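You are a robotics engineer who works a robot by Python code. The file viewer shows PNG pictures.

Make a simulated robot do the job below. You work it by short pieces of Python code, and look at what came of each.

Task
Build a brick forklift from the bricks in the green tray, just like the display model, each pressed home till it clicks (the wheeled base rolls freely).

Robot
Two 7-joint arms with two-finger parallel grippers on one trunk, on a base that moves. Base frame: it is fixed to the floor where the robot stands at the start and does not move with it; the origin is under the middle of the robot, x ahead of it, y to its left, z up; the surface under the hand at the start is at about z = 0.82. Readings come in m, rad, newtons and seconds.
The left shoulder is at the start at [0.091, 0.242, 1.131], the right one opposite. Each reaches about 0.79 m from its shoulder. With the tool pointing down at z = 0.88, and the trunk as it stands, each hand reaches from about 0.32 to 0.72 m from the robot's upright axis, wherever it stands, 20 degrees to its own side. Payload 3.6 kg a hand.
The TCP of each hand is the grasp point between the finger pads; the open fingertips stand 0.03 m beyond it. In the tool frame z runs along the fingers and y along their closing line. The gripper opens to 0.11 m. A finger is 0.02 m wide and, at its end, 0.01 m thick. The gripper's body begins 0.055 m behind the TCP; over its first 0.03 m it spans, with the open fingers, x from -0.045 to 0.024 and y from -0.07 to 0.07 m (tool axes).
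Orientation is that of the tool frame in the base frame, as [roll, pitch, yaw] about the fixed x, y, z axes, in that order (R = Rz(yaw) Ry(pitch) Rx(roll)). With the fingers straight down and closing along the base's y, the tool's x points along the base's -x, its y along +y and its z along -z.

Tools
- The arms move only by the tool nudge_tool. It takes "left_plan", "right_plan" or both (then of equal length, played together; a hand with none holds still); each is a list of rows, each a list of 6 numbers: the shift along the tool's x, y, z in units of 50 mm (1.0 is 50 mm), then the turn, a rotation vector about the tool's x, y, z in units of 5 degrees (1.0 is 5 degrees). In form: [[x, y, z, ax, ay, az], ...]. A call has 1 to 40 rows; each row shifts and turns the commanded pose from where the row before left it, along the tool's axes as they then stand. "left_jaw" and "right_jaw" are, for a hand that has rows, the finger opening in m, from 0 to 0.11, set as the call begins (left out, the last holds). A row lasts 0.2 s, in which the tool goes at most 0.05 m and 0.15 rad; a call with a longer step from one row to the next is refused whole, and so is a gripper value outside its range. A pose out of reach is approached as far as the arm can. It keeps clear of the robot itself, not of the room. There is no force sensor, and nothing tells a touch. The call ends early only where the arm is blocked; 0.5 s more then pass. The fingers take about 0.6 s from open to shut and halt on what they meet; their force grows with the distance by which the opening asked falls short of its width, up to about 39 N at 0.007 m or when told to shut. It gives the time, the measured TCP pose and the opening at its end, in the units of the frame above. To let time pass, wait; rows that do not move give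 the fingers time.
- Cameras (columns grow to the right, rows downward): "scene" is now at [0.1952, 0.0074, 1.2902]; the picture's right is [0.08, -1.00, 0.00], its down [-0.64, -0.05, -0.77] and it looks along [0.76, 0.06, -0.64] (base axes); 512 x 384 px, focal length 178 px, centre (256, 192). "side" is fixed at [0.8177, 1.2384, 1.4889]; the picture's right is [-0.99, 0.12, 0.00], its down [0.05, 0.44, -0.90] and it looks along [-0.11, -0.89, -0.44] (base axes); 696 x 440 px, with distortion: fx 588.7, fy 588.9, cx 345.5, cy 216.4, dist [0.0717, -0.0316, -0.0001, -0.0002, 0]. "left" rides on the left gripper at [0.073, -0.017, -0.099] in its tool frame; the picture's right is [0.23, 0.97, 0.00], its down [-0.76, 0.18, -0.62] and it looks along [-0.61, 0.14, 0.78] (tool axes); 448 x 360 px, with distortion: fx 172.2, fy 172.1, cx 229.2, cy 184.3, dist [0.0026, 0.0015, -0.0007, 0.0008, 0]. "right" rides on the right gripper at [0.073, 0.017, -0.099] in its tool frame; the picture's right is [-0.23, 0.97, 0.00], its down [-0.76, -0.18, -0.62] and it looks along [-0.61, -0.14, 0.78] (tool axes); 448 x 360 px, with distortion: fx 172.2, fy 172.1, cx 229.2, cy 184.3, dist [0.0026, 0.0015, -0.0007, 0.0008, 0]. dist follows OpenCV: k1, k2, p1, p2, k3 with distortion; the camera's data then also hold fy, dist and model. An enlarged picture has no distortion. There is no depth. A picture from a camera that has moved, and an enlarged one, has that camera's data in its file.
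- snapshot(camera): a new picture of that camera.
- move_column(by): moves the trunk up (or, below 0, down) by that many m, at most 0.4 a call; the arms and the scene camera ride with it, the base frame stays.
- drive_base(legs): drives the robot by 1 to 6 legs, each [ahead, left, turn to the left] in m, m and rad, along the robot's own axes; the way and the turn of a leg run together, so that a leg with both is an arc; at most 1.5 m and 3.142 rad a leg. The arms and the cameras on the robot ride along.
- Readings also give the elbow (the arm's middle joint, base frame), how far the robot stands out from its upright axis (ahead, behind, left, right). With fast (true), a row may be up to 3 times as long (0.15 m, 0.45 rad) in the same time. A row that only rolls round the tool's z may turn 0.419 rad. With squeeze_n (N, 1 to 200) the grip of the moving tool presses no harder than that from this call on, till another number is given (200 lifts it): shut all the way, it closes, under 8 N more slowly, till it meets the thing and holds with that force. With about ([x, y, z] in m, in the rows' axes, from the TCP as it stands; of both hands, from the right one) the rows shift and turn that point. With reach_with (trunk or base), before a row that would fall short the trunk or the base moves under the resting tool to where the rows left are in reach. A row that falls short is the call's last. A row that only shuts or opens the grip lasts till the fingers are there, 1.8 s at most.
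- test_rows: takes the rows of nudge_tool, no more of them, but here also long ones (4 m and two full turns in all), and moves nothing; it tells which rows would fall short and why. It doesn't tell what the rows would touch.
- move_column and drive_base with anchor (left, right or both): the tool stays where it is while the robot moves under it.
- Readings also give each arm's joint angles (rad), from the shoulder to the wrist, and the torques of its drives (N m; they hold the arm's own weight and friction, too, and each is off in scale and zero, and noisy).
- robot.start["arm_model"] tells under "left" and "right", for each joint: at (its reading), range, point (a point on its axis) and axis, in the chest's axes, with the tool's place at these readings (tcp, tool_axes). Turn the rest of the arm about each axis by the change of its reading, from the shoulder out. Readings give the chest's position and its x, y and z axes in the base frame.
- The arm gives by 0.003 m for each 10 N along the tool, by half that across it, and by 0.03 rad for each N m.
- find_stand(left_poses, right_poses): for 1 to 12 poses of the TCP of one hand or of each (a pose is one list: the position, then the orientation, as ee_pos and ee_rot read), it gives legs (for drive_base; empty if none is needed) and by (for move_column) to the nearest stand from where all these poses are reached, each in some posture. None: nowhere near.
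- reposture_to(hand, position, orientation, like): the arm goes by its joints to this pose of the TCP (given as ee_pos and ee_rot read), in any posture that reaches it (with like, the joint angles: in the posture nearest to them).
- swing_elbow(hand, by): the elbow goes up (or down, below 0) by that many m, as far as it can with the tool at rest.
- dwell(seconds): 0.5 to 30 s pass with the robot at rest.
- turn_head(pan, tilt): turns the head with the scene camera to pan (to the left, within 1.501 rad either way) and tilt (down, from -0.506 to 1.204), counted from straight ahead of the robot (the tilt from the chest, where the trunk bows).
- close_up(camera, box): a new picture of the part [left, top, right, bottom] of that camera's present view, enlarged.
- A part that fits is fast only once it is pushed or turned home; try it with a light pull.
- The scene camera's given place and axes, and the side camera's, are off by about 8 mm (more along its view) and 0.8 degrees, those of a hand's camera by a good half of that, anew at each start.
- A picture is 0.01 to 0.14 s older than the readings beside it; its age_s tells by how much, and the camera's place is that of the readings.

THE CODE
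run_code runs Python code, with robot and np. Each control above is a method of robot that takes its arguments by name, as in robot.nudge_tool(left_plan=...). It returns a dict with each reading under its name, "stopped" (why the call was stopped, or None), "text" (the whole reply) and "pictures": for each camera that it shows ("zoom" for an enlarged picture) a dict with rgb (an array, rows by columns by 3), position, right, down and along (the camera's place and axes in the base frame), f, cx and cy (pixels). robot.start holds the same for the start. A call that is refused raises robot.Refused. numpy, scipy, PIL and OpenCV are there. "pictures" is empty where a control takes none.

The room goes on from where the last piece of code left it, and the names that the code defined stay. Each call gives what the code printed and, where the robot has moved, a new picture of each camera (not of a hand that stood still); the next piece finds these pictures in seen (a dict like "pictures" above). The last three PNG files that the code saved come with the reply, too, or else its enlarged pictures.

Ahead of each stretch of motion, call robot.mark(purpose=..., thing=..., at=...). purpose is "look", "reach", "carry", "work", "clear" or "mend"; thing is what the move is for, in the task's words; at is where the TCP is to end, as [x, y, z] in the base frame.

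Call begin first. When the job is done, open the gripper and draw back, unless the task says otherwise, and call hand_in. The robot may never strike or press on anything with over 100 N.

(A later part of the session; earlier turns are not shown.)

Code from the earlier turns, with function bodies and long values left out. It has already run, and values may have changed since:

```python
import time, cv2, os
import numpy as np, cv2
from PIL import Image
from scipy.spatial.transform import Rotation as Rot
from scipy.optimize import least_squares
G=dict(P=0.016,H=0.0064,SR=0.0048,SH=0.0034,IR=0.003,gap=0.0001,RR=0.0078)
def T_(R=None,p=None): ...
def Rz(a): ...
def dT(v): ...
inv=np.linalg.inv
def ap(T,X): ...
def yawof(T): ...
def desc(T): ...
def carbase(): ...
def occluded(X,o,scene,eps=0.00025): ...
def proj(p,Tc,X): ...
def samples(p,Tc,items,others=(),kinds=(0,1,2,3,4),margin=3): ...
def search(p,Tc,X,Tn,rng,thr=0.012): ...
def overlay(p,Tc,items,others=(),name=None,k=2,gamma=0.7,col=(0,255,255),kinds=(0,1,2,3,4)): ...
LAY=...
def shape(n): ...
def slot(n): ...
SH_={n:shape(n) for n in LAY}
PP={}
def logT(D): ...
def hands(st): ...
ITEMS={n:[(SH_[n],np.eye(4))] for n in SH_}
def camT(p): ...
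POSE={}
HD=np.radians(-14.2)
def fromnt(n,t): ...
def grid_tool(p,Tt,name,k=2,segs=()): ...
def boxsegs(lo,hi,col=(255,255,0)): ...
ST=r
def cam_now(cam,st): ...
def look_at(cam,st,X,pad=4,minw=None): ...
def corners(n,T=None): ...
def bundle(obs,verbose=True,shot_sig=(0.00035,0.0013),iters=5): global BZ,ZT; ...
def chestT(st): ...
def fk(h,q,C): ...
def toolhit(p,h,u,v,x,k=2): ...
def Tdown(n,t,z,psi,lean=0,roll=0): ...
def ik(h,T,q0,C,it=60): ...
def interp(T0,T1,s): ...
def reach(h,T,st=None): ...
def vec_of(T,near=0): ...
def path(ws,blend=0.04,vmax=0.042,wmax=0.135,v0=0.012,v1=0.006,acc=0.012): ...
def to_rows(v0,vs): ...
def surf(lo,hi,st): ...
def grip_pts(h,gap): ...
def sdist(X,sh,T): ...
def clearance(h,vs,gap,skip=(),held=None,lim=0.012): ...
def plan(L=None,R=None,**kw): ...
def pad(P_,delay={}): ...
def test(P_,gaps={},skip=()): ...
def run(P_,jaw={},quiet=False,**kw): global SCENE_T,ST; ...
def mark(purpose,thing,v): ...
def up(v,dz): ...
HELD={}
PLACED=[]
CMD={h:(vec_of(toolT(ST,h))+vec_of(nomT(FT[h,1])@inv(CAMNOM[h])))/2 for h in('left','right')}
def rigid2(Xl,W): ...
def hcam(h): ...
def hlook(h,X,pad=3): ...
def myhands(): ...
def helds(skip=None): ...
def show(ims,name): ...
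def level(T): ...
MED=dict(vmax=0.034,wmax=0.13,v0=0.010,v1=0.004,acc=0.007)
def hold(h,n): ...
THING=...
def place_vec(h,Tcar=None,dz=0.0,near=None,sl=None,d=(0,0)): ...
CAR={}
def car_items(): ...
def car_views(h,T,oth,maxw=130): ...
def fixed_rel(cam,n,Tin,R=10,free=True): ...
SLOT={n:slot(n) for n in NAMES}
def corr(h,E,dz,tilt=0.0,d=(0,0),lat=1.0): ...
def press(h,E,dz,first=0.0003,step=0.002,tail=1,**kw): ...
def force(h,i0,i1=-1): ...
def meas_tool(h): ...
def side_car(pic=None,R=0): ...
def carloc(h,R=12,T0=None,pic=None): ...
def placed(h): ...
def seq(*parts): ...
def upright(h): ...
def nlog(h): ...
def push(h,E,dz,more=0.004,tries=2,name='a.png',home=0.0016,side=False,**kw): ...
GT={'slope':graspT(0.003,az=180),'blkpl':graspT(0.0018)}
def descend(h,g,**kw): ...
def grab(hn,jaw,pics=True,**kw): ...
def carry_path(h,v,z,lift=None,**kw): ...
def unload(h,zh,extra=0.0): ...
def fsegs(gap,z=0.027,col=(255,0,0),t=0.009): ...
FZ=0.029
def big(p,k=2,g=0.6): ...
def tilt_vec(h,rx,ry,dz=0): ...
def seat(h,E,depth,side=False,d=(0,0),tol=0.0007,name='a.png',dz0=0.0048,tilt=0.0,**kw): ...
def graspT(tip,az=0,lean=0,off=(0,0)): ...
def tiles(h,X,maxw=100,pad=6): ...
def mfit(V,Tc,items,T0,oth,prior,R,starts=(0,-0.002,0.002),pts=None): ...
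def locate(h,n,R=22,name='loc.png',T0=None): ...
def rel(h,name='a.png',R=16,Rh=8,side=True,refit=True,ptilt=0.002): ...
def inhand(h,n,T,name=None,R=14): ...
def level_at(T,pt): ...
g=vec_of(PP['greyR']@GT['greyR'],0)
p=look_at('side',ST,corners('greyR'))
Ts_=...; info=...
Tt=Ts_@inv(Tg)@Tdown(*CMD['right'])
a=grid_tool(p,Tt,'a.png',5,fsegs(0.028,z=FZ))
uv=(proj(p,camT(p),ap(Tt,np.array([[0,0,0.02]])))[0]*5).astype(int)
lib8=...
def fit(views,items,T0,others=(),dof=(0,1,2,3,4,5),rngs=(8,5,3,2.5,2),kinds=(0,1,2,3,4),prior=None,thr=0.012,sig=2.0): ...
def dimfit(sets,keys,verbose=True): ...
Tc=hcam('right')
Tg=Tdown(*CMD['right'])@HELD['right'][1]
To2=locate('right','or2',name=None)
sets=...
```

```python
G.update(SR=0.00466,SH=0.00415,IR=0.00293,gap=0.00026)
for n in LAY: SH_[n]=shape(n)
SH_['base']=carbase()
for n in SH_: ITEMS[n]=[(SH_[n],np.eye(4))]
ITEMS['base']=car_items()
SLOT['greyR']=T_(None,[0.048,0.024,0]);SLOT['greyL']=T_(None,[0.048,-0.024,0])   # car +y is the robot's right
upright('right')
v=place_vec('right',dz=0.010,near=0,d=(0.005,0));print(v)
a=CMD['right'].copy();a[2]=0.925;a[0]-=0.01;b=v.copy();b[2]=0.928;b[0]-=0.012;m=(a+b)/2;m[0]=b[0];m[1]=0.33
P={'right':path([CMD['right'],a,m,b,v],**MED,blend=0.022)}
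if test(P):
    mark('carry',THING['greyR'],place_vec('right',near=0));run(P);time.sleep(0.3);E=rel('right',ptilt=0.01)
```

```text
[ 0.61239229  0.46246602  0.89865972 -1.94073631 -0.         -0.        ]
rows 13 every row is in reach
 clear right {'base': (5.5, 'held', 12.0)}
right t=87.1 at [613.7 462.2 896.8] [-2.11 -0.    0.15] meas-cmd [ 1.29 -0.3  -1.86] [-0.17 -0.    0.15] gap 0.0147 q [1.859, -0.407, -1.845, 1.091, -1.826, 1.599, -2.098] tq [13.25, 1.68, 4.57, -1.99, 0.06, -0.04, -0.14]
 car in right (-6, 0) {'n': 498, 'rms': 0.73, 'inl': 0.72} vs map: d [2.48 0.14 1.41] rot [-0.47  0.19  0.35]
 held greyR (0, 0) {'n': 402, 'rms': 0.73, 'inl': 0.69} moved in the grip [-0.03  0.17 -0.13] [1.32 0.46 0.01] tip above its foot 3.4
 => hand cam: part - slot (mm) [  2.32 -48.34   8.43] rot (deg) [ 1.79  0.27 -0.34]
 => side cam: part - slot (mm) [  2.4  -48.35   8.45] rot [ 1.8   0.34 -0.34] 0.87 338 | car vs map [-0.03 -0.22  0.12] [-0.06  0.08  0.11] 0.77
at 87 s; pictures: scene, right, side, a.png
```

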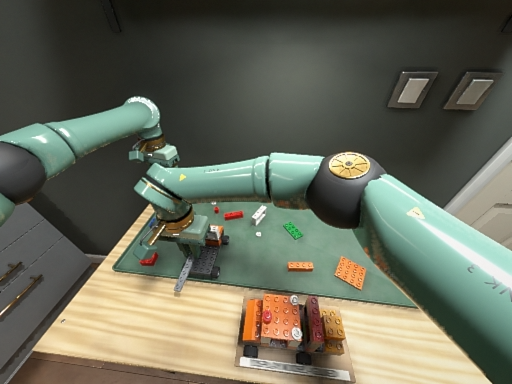

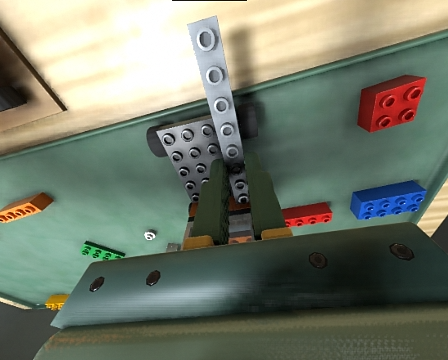

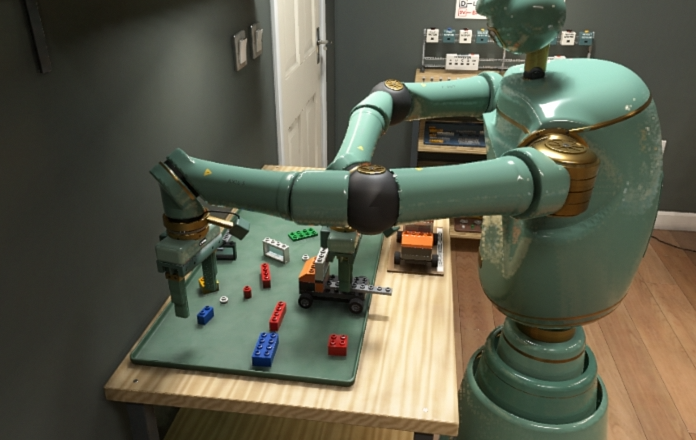

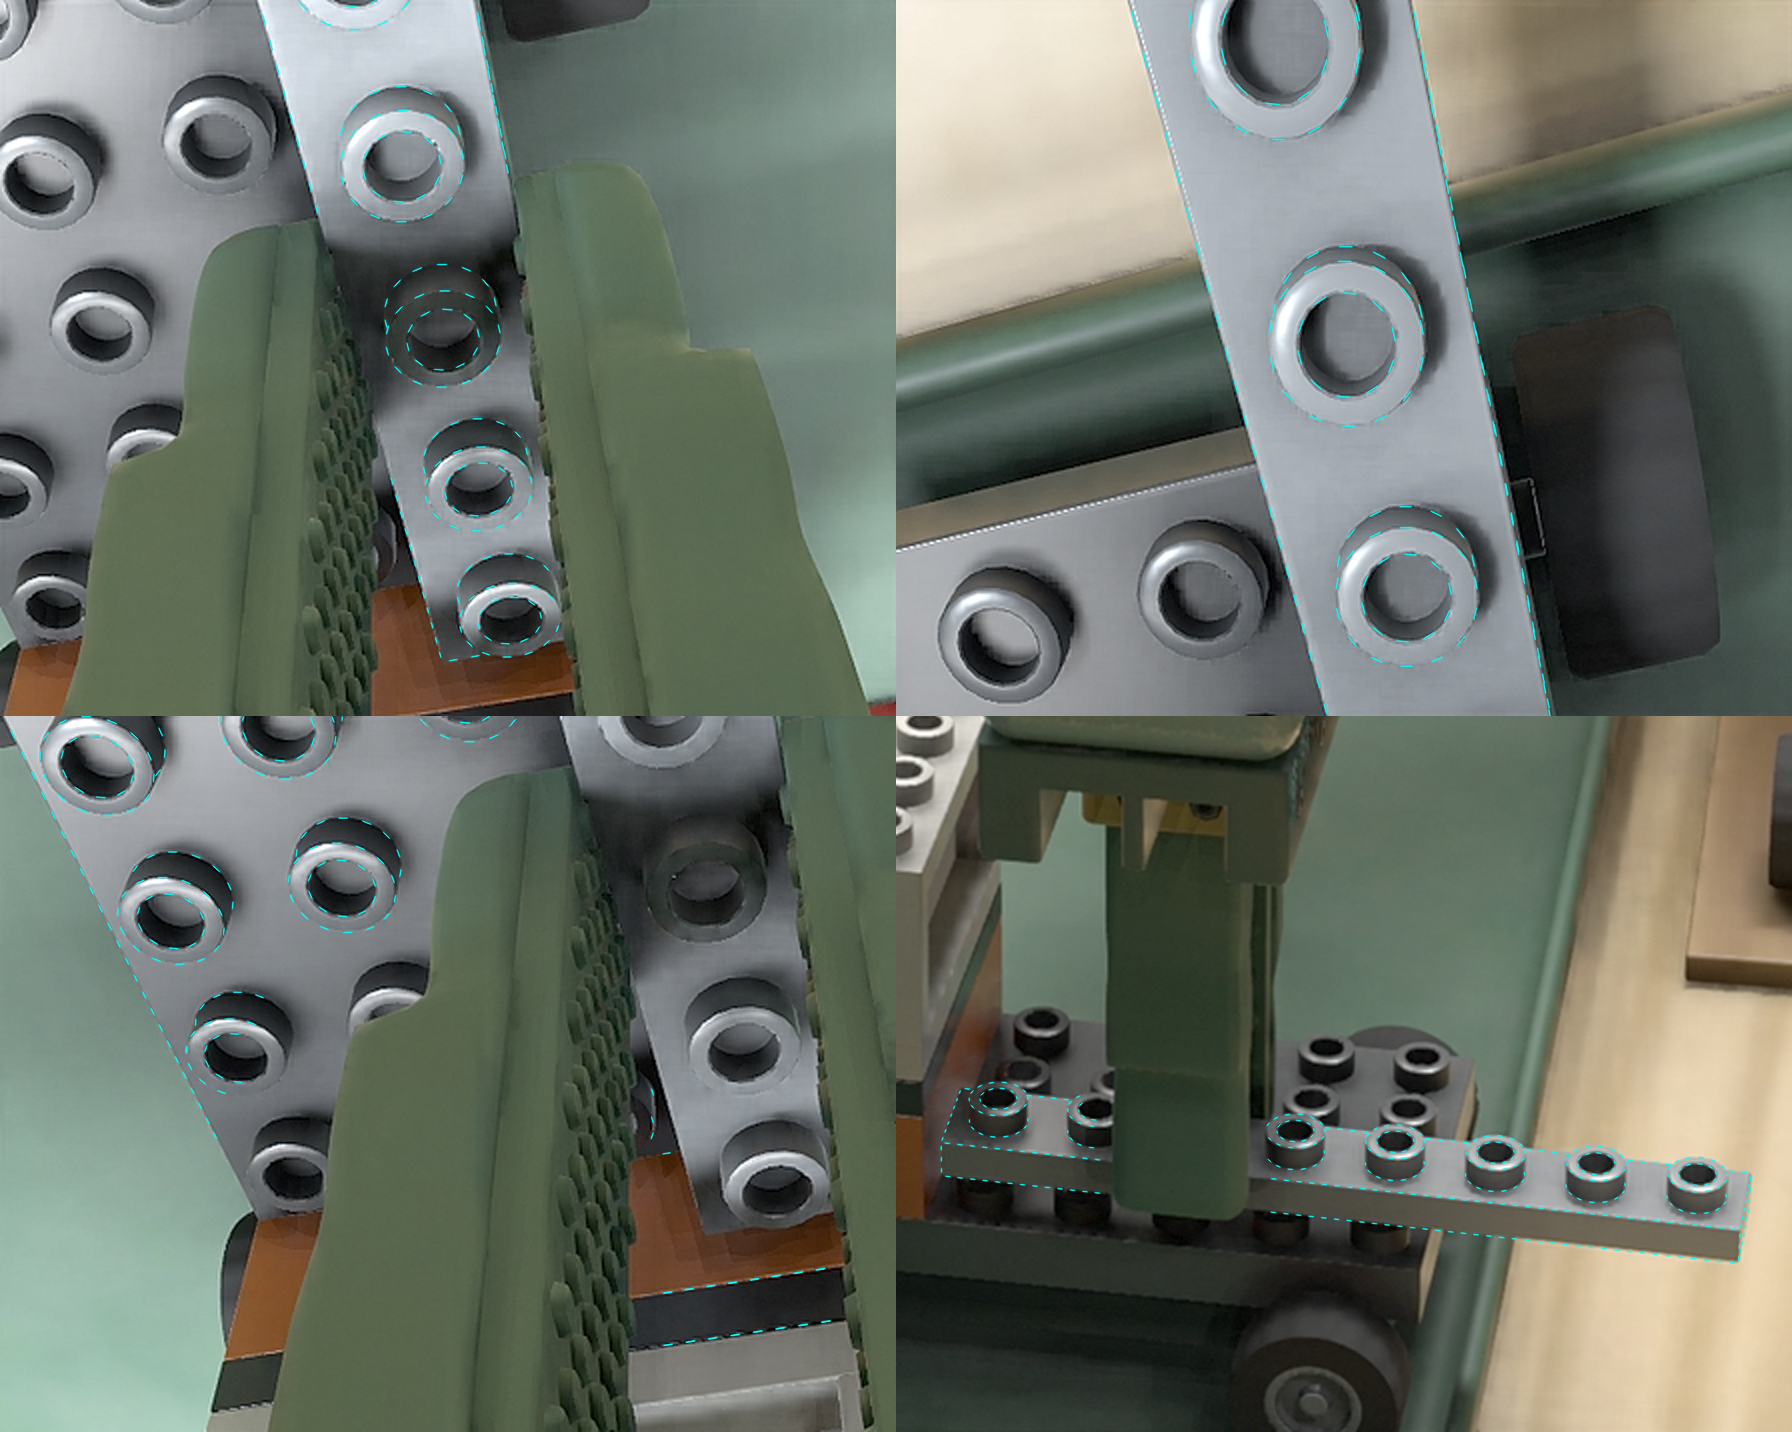

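```python
SLOT['greyR'],SLOT['greyL']=slot('greyR'),slot('greyL')
def place_vec(h,Tcar=None,dz=0.0,near=None,d=(0,0)):
    n,Th=HELD[h];Tcar=PP['base'] if Tcar is None else Tcar
    return vec_of(Tcar@T_(None,[d[0],d[1],dz])@SLOT[n]@inv(Th),CMD[h][3] if near is None else near)
def corr(h,E,dz,tilt=0.0,d=(0,0),lat=1.0):
    n,Th=HELD[h];Tt=Tdown(*CMD[h]);Tp=Tt@Th;Rc=Rz(yawof(CAR[h]@SLOT[n]));l=logT(E);tl=np.ones(2)*tilt
    rv=-Rc@np.array([l[3]*tl[0],l[4]*tl[1],0 if SH_[n].kind=='round' else l[5]*lat])
    Tn=T_(Rot.from_rotvec(rv).as_matrix()@Tp[:3,:3],Tp[:3,3]+Rc@np.array([(d[0]-l[0])*lat,(d[1]-l[1])*lat,dz-l[2]]))
    return vec_of(Tn@inv(Th),CMD[h][3])
E=rel('right',name=None,side=False)
E,zh=seat('right',E,-0.005,side=True,d=(0.0001,0),home=0.0015,tries=0,tilt=(0,1.0),dz0=0.0052)
```

```text
car in right (-6, 0) {'n': 511, 'rms': 0.73, 'inl': 0.73} vs map: d [2.46 0.16 1.35] rot [-0.47  0.2   0.36]
 held greyR (0, 0) {'n': 403, 'rms': 0.72, 'inl': 0.72} moved in the grip [-0.    0.01 -0.01] [ 0.05  0.02 -0.01] tip above its foot 3.4
 => hand cam: part - slot (mm) [ 2.33 -0.37  8.49] rot (deg) [ 1.84  0.28 -0.36]
 car in right (-6, -7) {'n': 500, 'rms': 0.73, 'inl': 0.69} vs map: d [ 2.61 -0.11  2.27] rot [-0.42 -0.02  0.14]
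 held greyR 0 {'n': 405, 'rms': 0.72, 'inl': 0.72} moved in the grip [0. 0. 0.] [0.04 0.01 0.01] tip above its foot 3.4
 => hand cam: part - slot (mm) [0.3  0.46 4.12] rot (deg) [1.84 0.24 0.2 ]
 => side cam: part - slot (mm) [0.41 0.46 4.16] rot [1.84 0.26 0.2 ] 0.85 336 | car vs map [-0.03 -0.14  0.07] [-0.06  0.07  0.05] 0.78
right t=89.1 at [615.2 461.5 890.8] [-1.93 -0.06  0.09] meas-cmd [ 0.49 -0.95  4.67] [-0.18  0.22  0.09] gap 0.0147 q [1.84, -0.408, -1.855, 1.079, -1.829, 1.587, -2.107] tq [9.79, 1.68, 1.23, -0.79, 0.11, 0.26, -0.17]
force [ 1.1  3.3 10.5] cmd dz -5.0
 car in right (-5, -8) {'n': 496, 'rms': 0.72, 'inl': 0.72} vs map: d [ 2.63 -0.02 -3.44] rot [-0.48  0.04  0.27]
 held greyR (0, 0) {'n': 403, 'rms': 0.76, 'inl': 0.68} moved in the grip [-0.    0.01 -0.01] [0.04 0.01 0.01] tip above its foot 3.4
 => hand cam: part - slot (mm) [ 0.08 -0.02  0.72] rot (deg) [ 1.94  0.18 -0.06]
 => side cam: part - slot (mm) [ 0.21 -0.02  0.79] rot [ 1.95  0.19 -0.06] 0.86 342 | car vs map [ 1.01 -0.18  0.08] [-0.04  0.07  0.05] 0.79
at 89 s; pictures: scene, right, side, a.png
```

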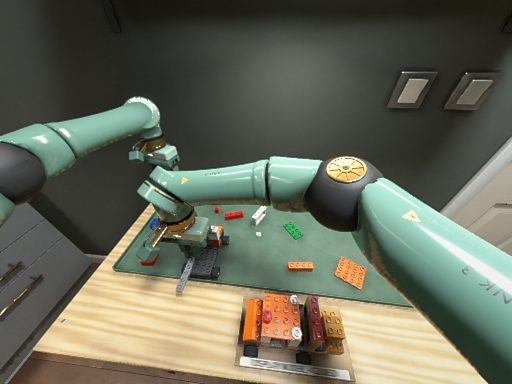

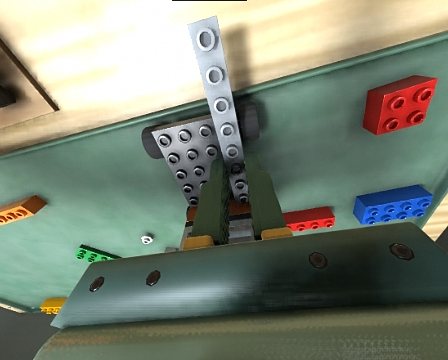

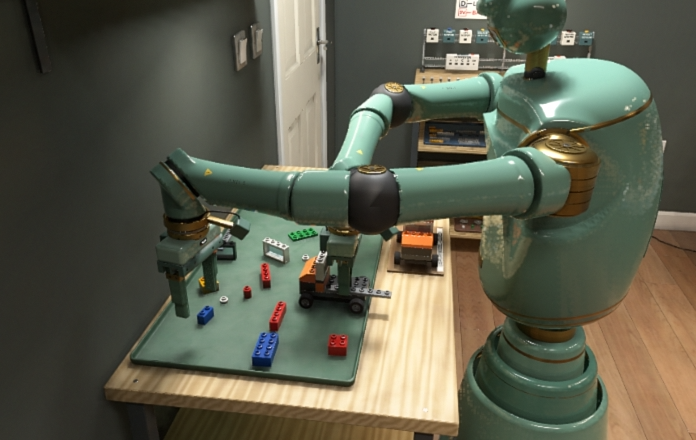

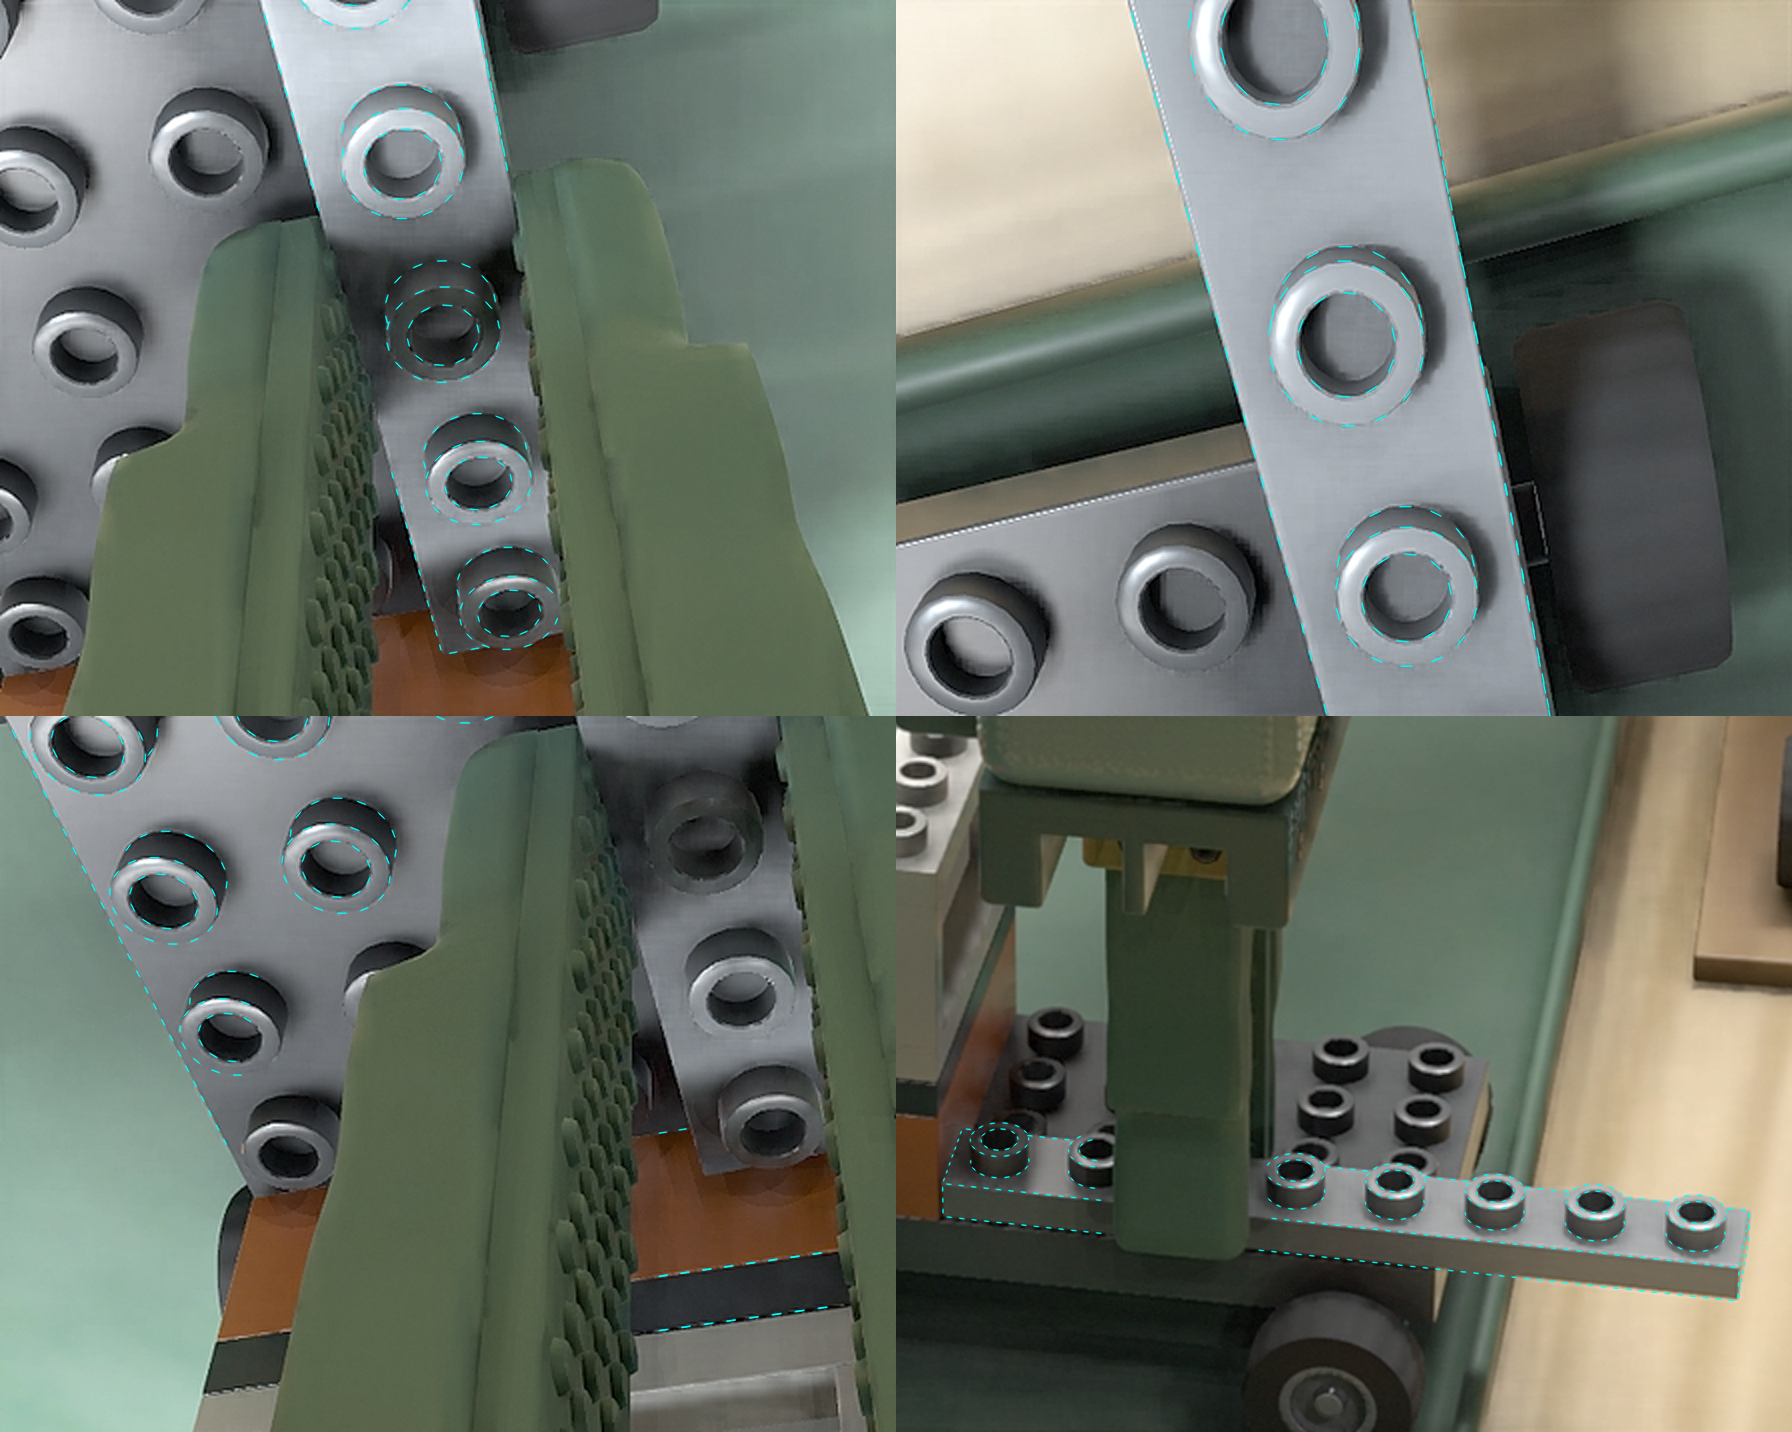

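```python
def thumb(h,n,at,depth=0.007,opening=0.021,rise=0.003,pre=None):
    """release, rise over the part, shut the fingers and press on its studs at point at (car frame x,y)"""
    Tc=CAR[h];top=SLOT[n][2,3]+SH_[n].dims[2]*G['H']+G['SH']
    v=CMD[h].copy();tip=(inv(Tc)@Tdown(*v)@[0,0,FZ,1])[:3]
    d=Rz(-HD)@Tc[:3,:3]@(np.array([at[0],at[1],top])-tip);return v+np.r_[d,0,0,0]
def check_part(n,cam='side',T0=None,name='chk.png',k=3):
    """seating of a placed part in a fixed camera: the car fitted without it, then the part's height and tilts"""
    T0=PP['base'] if T0 is None else T0
    p=look_at(cam,ST,np.vstack([corners('base')]));Tc=camT(p);oth=hands(ST)+helds();it=[(s,t) for (s,t),m in zip(car_items(),['base']+PLACED) if m!=n]
    T,info=fit([(p,Tc)],it,T0,oth+[(SH_[n],T0@SLOT[n])],rngs=(6,4,2.5,2),prior=[0.003,0.003,0.0004,0.002,0.004,0.01])
    o2=oth+[(s,T@t) for s,t in it]
    T1,i2=fit([(p,Tc)],ITEMS[n],T@SLOT[n],o2,rngs=(4,2.5,2),dof=(2,3,4),prior=[1,1,0.002,0.01,0.01,1])
    E=inv(T@SLOT[n])@T1;print(' %s in %s cam: proud by %.2f mm, tilt'%(n,cam,E[2,3]*1000),np.round(np.degrees(logT(E)[3:5]),2),i2)
    if name:
        a=big(p,k);uv=(proj(p,Tc,T1[:3,3][None])[0]*k).astype(int);x0=max(0,uv[0]-750);y0=max(0,uv[1]-400);Image.fromarray(a[y0:y0+750,x0:x0+1500]).save(name)
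    return E
h='right';tv=thumb(h,'greyR',(0.024,-0.024));print(tv-CMD[h])
# tv is in the frame of the loaded arm; unloaded, the same spot is this much higher
zc=zh+0.0007+(tv[2]-CMD[h][2])
unload(h,zh,0.0005);v0=CMD[h].copy();placed(h)
top=tv.copy();top[2]=zc;hi=up(top,0.004)
run({h:[v0,(v0+hi)/2,hi]},{h:0.021},quiet=True)
i0=nlog(h)
run({h:[hi,up(top,0.001),up(top,-0.002),up(top,-0.005),up(top,-0.0075),up(top,-0.0075)]},{h:0.0});time.sleep(0.2)
print(force(h,i0));side_car();check_part('greyR')
T,_=carloc(h);print('tip in car',np.round((inv(T)@Tdown(*CMD[h])@[0,0,FZ,1])[:3]*1000,2))
```

```text
[-0.00048811 -0.00041713  0.00639538  0.          0.          0.        ]
right t=92.9 at [613.2 461.8 896.5] [-1.88 -0.17 -0.03] meas-cmd [-0.97 -0.2   5.77] [-0.12  0.1  -0.03] gap 0.0 q [1.836, -0.403, -1.827, 1.084, -1.861, 1.62, -2.115] tq [8.63, 0.71, 1.04, -0.27, 0.04, -0.27, -0.04]
[ 2.8  3.4 13.2]
 car by side cam: moved [1.33 0.21] 0.21 {'n': 1148, 'rms': 0.59, 'inl': 0.81} at [0.639 0.437 0.856]
 greyR in side cam: proud by -0.09 mm, tilt [ 0.19 -0.11] {'n': 359, 'rms': 0.56, 'inl': 0.8}
 car in right (-8, -3) {'n': 820, 'rms': 0.75, 'inl': 0.72} vs map: d [ 1.09  0.01 -5.54] rot [-0.08  0.04  0.24]
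tip in car [ 24.14 -24.25  11.02]
at 93 s; pictures: scene, right, side, chk.png
```

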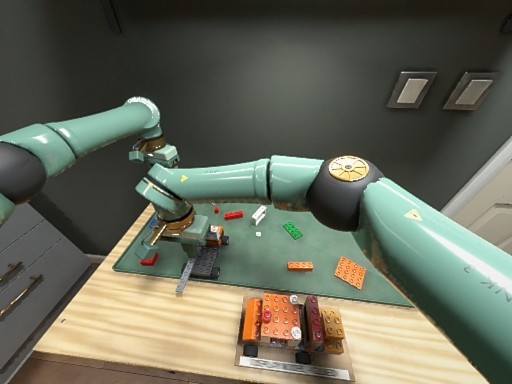

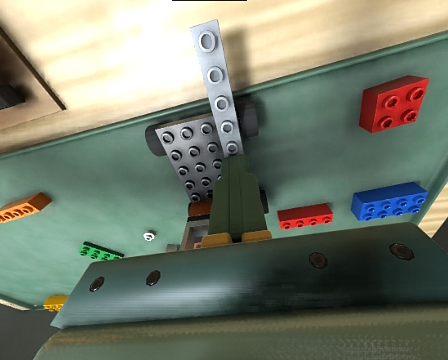

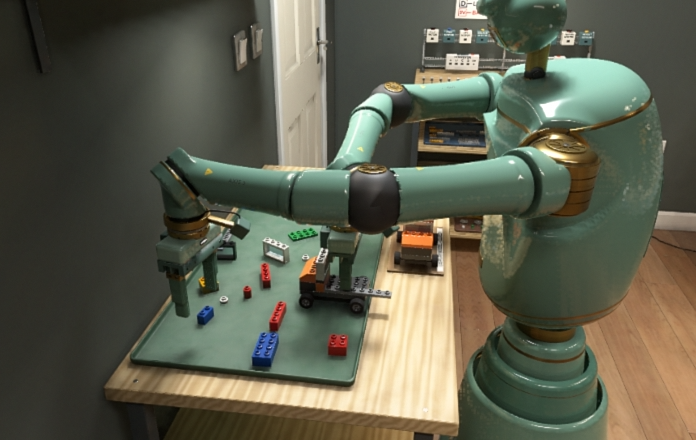

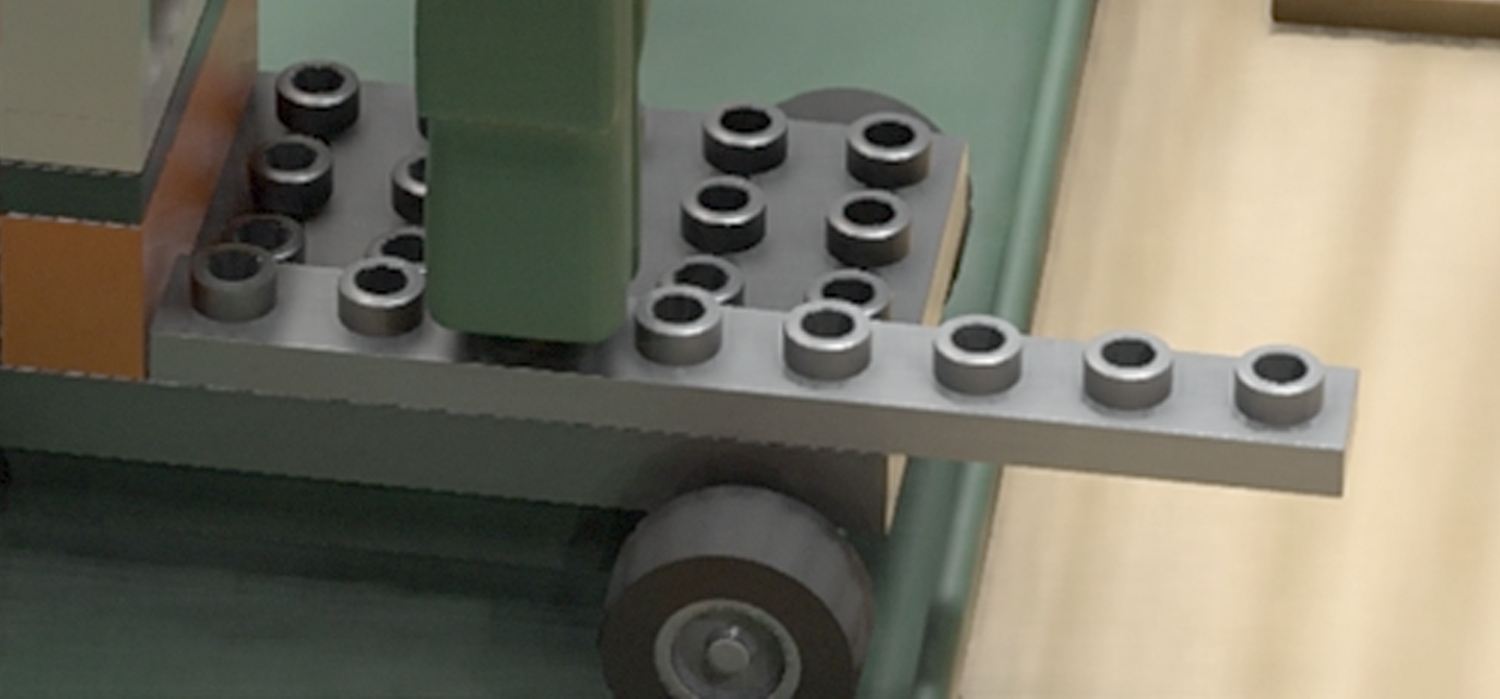

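```python
def hookT(corner_y,corner_z,lean=25):
    # in greyL's frame: camera on its near side; the fingertips' near corners at the given place behind the studs
    Tn=PP['greyL'];near=np.sign((inv(Tn)@np.r_[fromnt(0.5,0.227),0.824,1])[1])
    R=Rz(np.radians(90*near+180))@np.diag([-1.,1,-1])@Rot.from_euler('y',-np.radians(lean)).as_matrix()
    return T_(R,np.array([0,-near*corner_y,corner_z])-R@np.array([0.0095,0,FZ]))
hk=vec_of(PP['greyL']@hookT(0.0085,0.0075),0);print(hk,clearance('right',[hk],0.039,lim=0.03))
hv=hk+[-0.008,0,0.022,0,0,0];vR=CMD['right']
u=up(vR,0.085);u[4:]=0
P={'right':path([vR,u,hk+[-0.05,0,0.085,0,-3,0],hv],**MED,blend=0.03)}
gfin=np.array([0.835,0.183,0.8574,-89,0,0])
r=robot.test_rows(right_plan=to_rows(vR,path([vR,u,hv,hk,hk+[-0.09,-0.02,0,0,0,0],up(gfin,0.03),gfin],vmax=0.08,wmax=0.3,acc=0.1)));print(r['text'])
if test(P,{'right':0.039}):
    mark('reach',THING['greyL'],hk);run({'right':P['right'][:3]},quiet=True) if 0 else None
    run(P,{'right':0.0});time.sleep(0.3);side_car();check_part('greyR')
    Tl=locate('right','greyL',name='a.png')
```

```text
[ 0.93002026  0.22704154  0.86197372  0.84046315 25.         -0.        ] {'wall': (8.7, 'finger', 0.0), 'tray': (7.5, 'finger', 0.0), 'rim': (4.1, 'finger', 0.0), 'greyL': (1.3, 'finger', 0.0)}
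every row is in reach
rows 18 every row is in reach
 clear right {}
right t=96.9 at [921.1 224.9 882.5] [ 0.93 24.87 -0.15] meas-cmd [-0.95 -2.12 -1.47] [ 0.09 -0.13 -0.15] gap 0.0 q [1.731, -0.049, -1.911, 0.585, -1.92, 1.187, -2.74] tq [19.75, 0.61, 2.77, -1.8, -0.24, -0.39, -0.1]
 car by side cam: moved [-0.18  0.02] -0.01 {'n': 1694, 'rms': 0.61, 'inl': 0.8} at [0.639 0.437 0.856]
 greyR in side cam: proud by -0.06 mm, tilt [ 0.25 -0.2 ] {'n': 435, 'rms': 0.51, 'inl': 0.88}
right greyL shift (9, -2) {'n': 425, 'rms': 0.81, 'inl': 0.76} d(n,t,z) [-1.47  0.88  1.36] rot [ 0.01 -0.01 -0.05] | finger tip in its frame [ 0.78 10.58 32.15]
at 97 s; pictures: scene, right, side, chk.png, a.png
```

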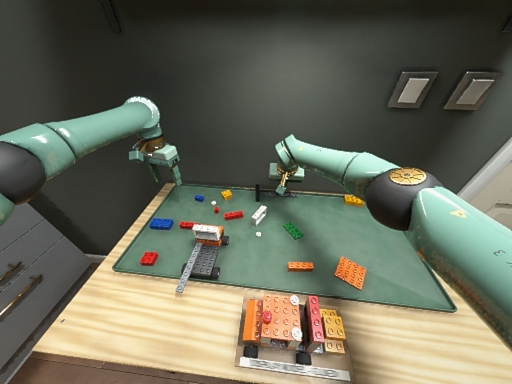

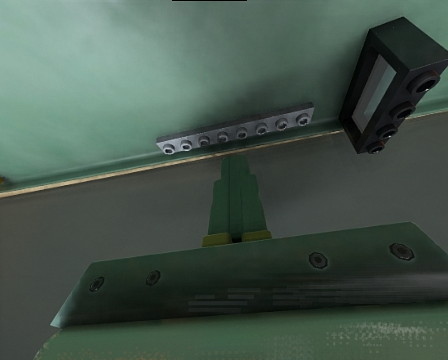

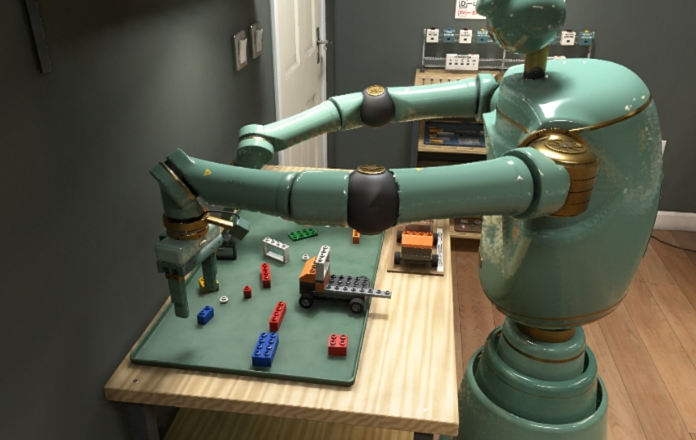

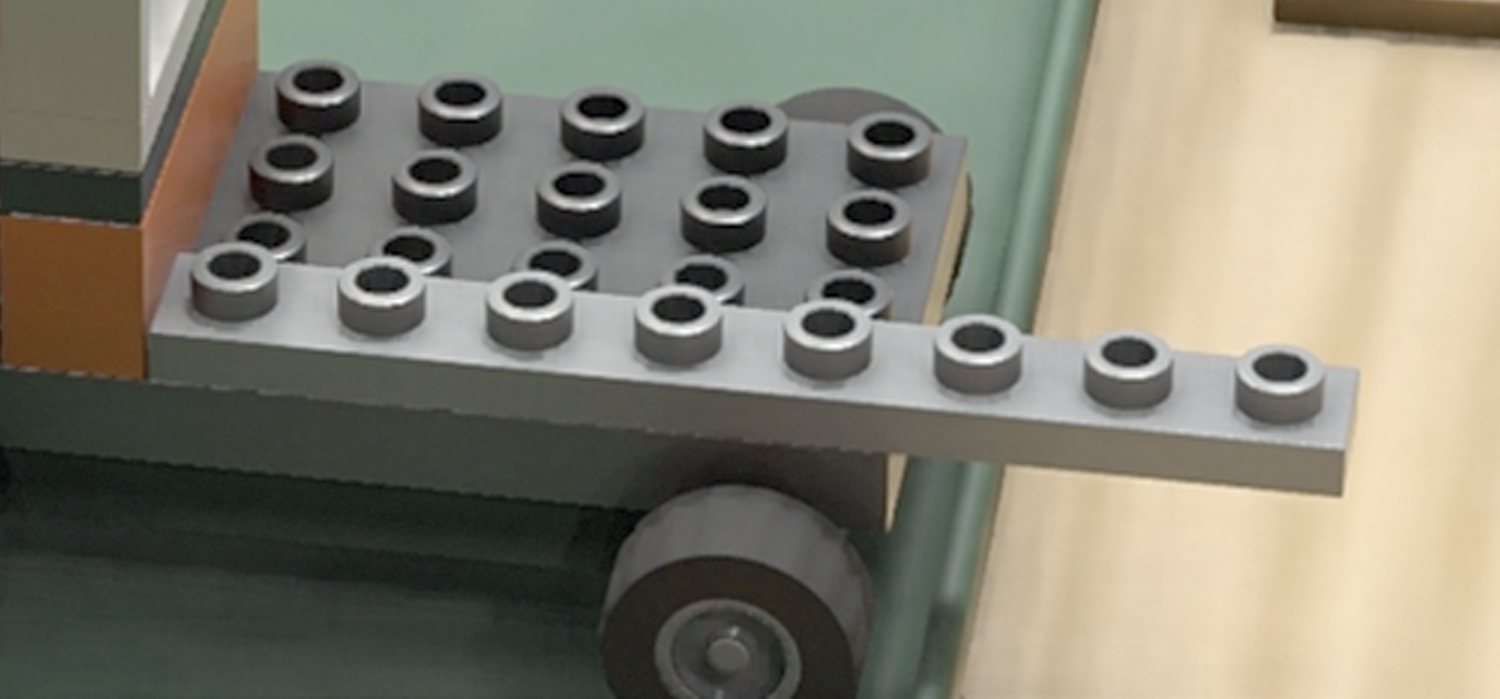

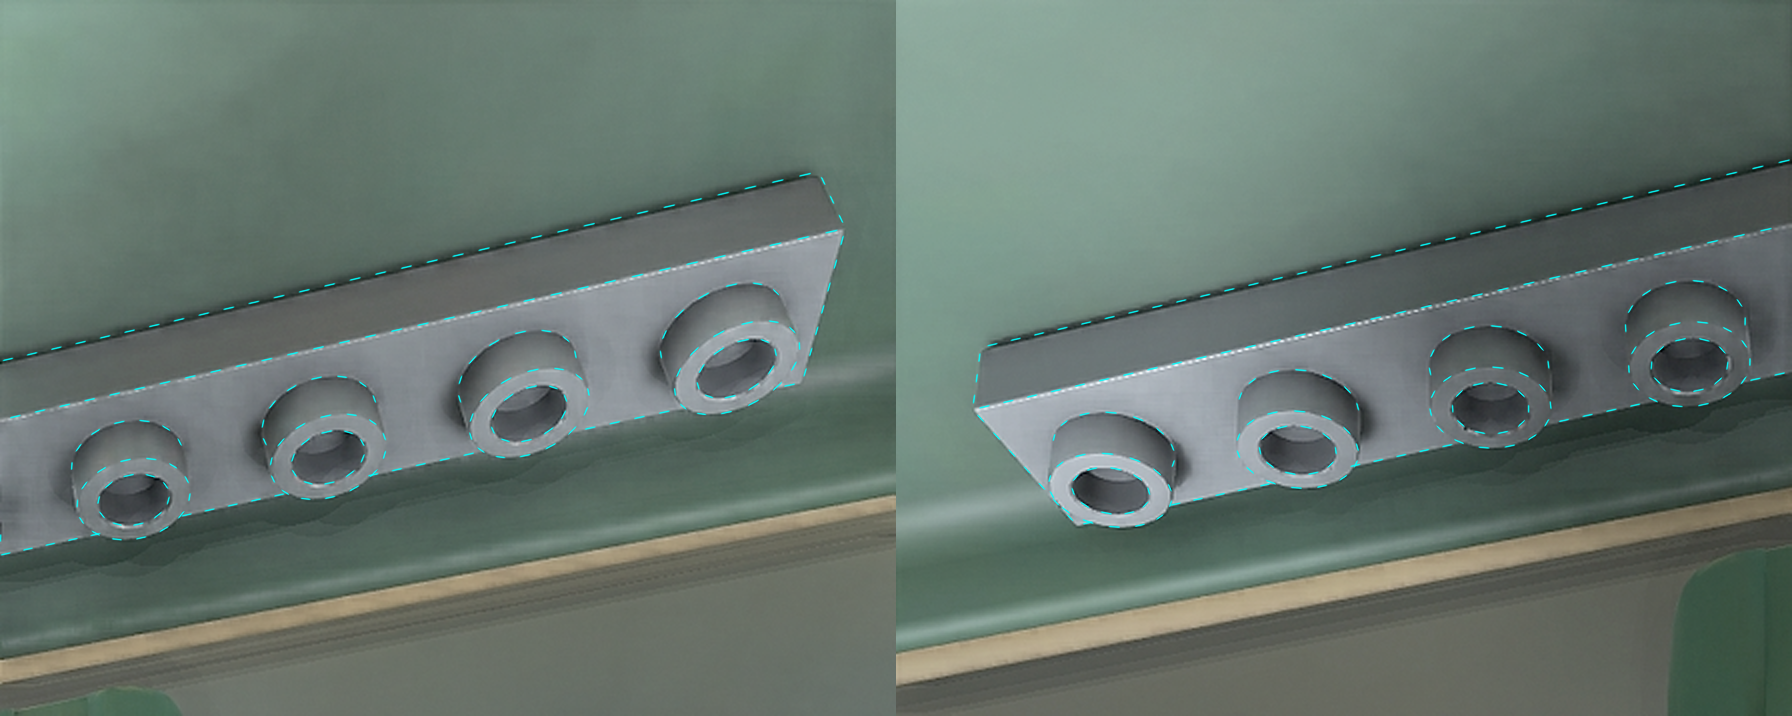

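```python
PP['greyL']=level(Tl)
hk=vec_of(PP['greyL']@hookT(0.0085,0.0074),0)
run({'right':descend('right',hk)},{'right':0.039});time.sleep(0.3)
Tl=locate('right','greyL',name=None);c_=(inv(Tl)@Tdown(*CMD['right'])@[0.0095,0,FZ,1])[:3];print('corner',np.round(c_*1000,2))
if abs(c_[2]-0.0074)<0.0009 and np.linalg.norm(Tl[:2,3]-PP['greyL'][:2,3])<0.003:
    dz=0.0074-c_[2];e=hk+[-0.094,-0.018,dz,0,0,0]
    P={'right':path([hk,hk+[-0.012,0,dz,0,0,0],e],vmax=0.014,wmax=0.1,v0=0.003,v1=0.003,acc=0.003,blend=0.01)}
    mark('work',THING['greyL'],e);run(P);time.sleep(0.3)
    T0=PP['greyL'].copy();T0[:2,3]+=fromnt(-0.0915,-0.018);PP['greyL']=T0
    Tl=locate('right','greyL',name='a.png',R=40)
```

```text
right t=97.9 at [929.3 226.2 862.2] [ 0.87 24.75 -0.03] meas-cmd [ 0.77 -1.74 -1.03] [ 0.08 -0.25 -0.03] gap 0.0392 q [1.648, -0.168, -1.881, 0.309, -1.874, 1.164, -2.896] tq [18.76, -0.22, 0.75, -1.77, -0.18, -0.41, -0.04]
right greyL shift (-1, -7) {'n': 412, 'rms': 0.86, 'inl': 0.73} d(n,t,z) [-0.66 -0.06 -0.8 ] rot [ 0.01 -0.01 -0.  ] | finger tip in its frame [-0.04 17.77 12.21]
corner [-0.04  9.16  8.2 ]
right t=100.1 at [834.4 207.9 862. ] [ 0.7  25.15 -0.15] meas-cmd [-0.16 -1.98 -0.44] [-0.09  0.15 -0.15] gap 0.0392 q [1.833, 0.25, -1.995, 1.335, -2.18, 1.178, -2.206] tq [14.85, 1.1, 4.01, -0.3, 0.38, 0.37, -0.16]
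right greyL shift (36, -9) {'n': 384, 'rms': 0.93, 'inl': 0.64} d(n,t,z) [ 0.37  5.95 -1.36] rot [-0.   -0.01 -1.5 ] | finger tip in its frame [ 5.54 14.31 11.98]
at 100 s; pictures: scene, right, side, a.png
```

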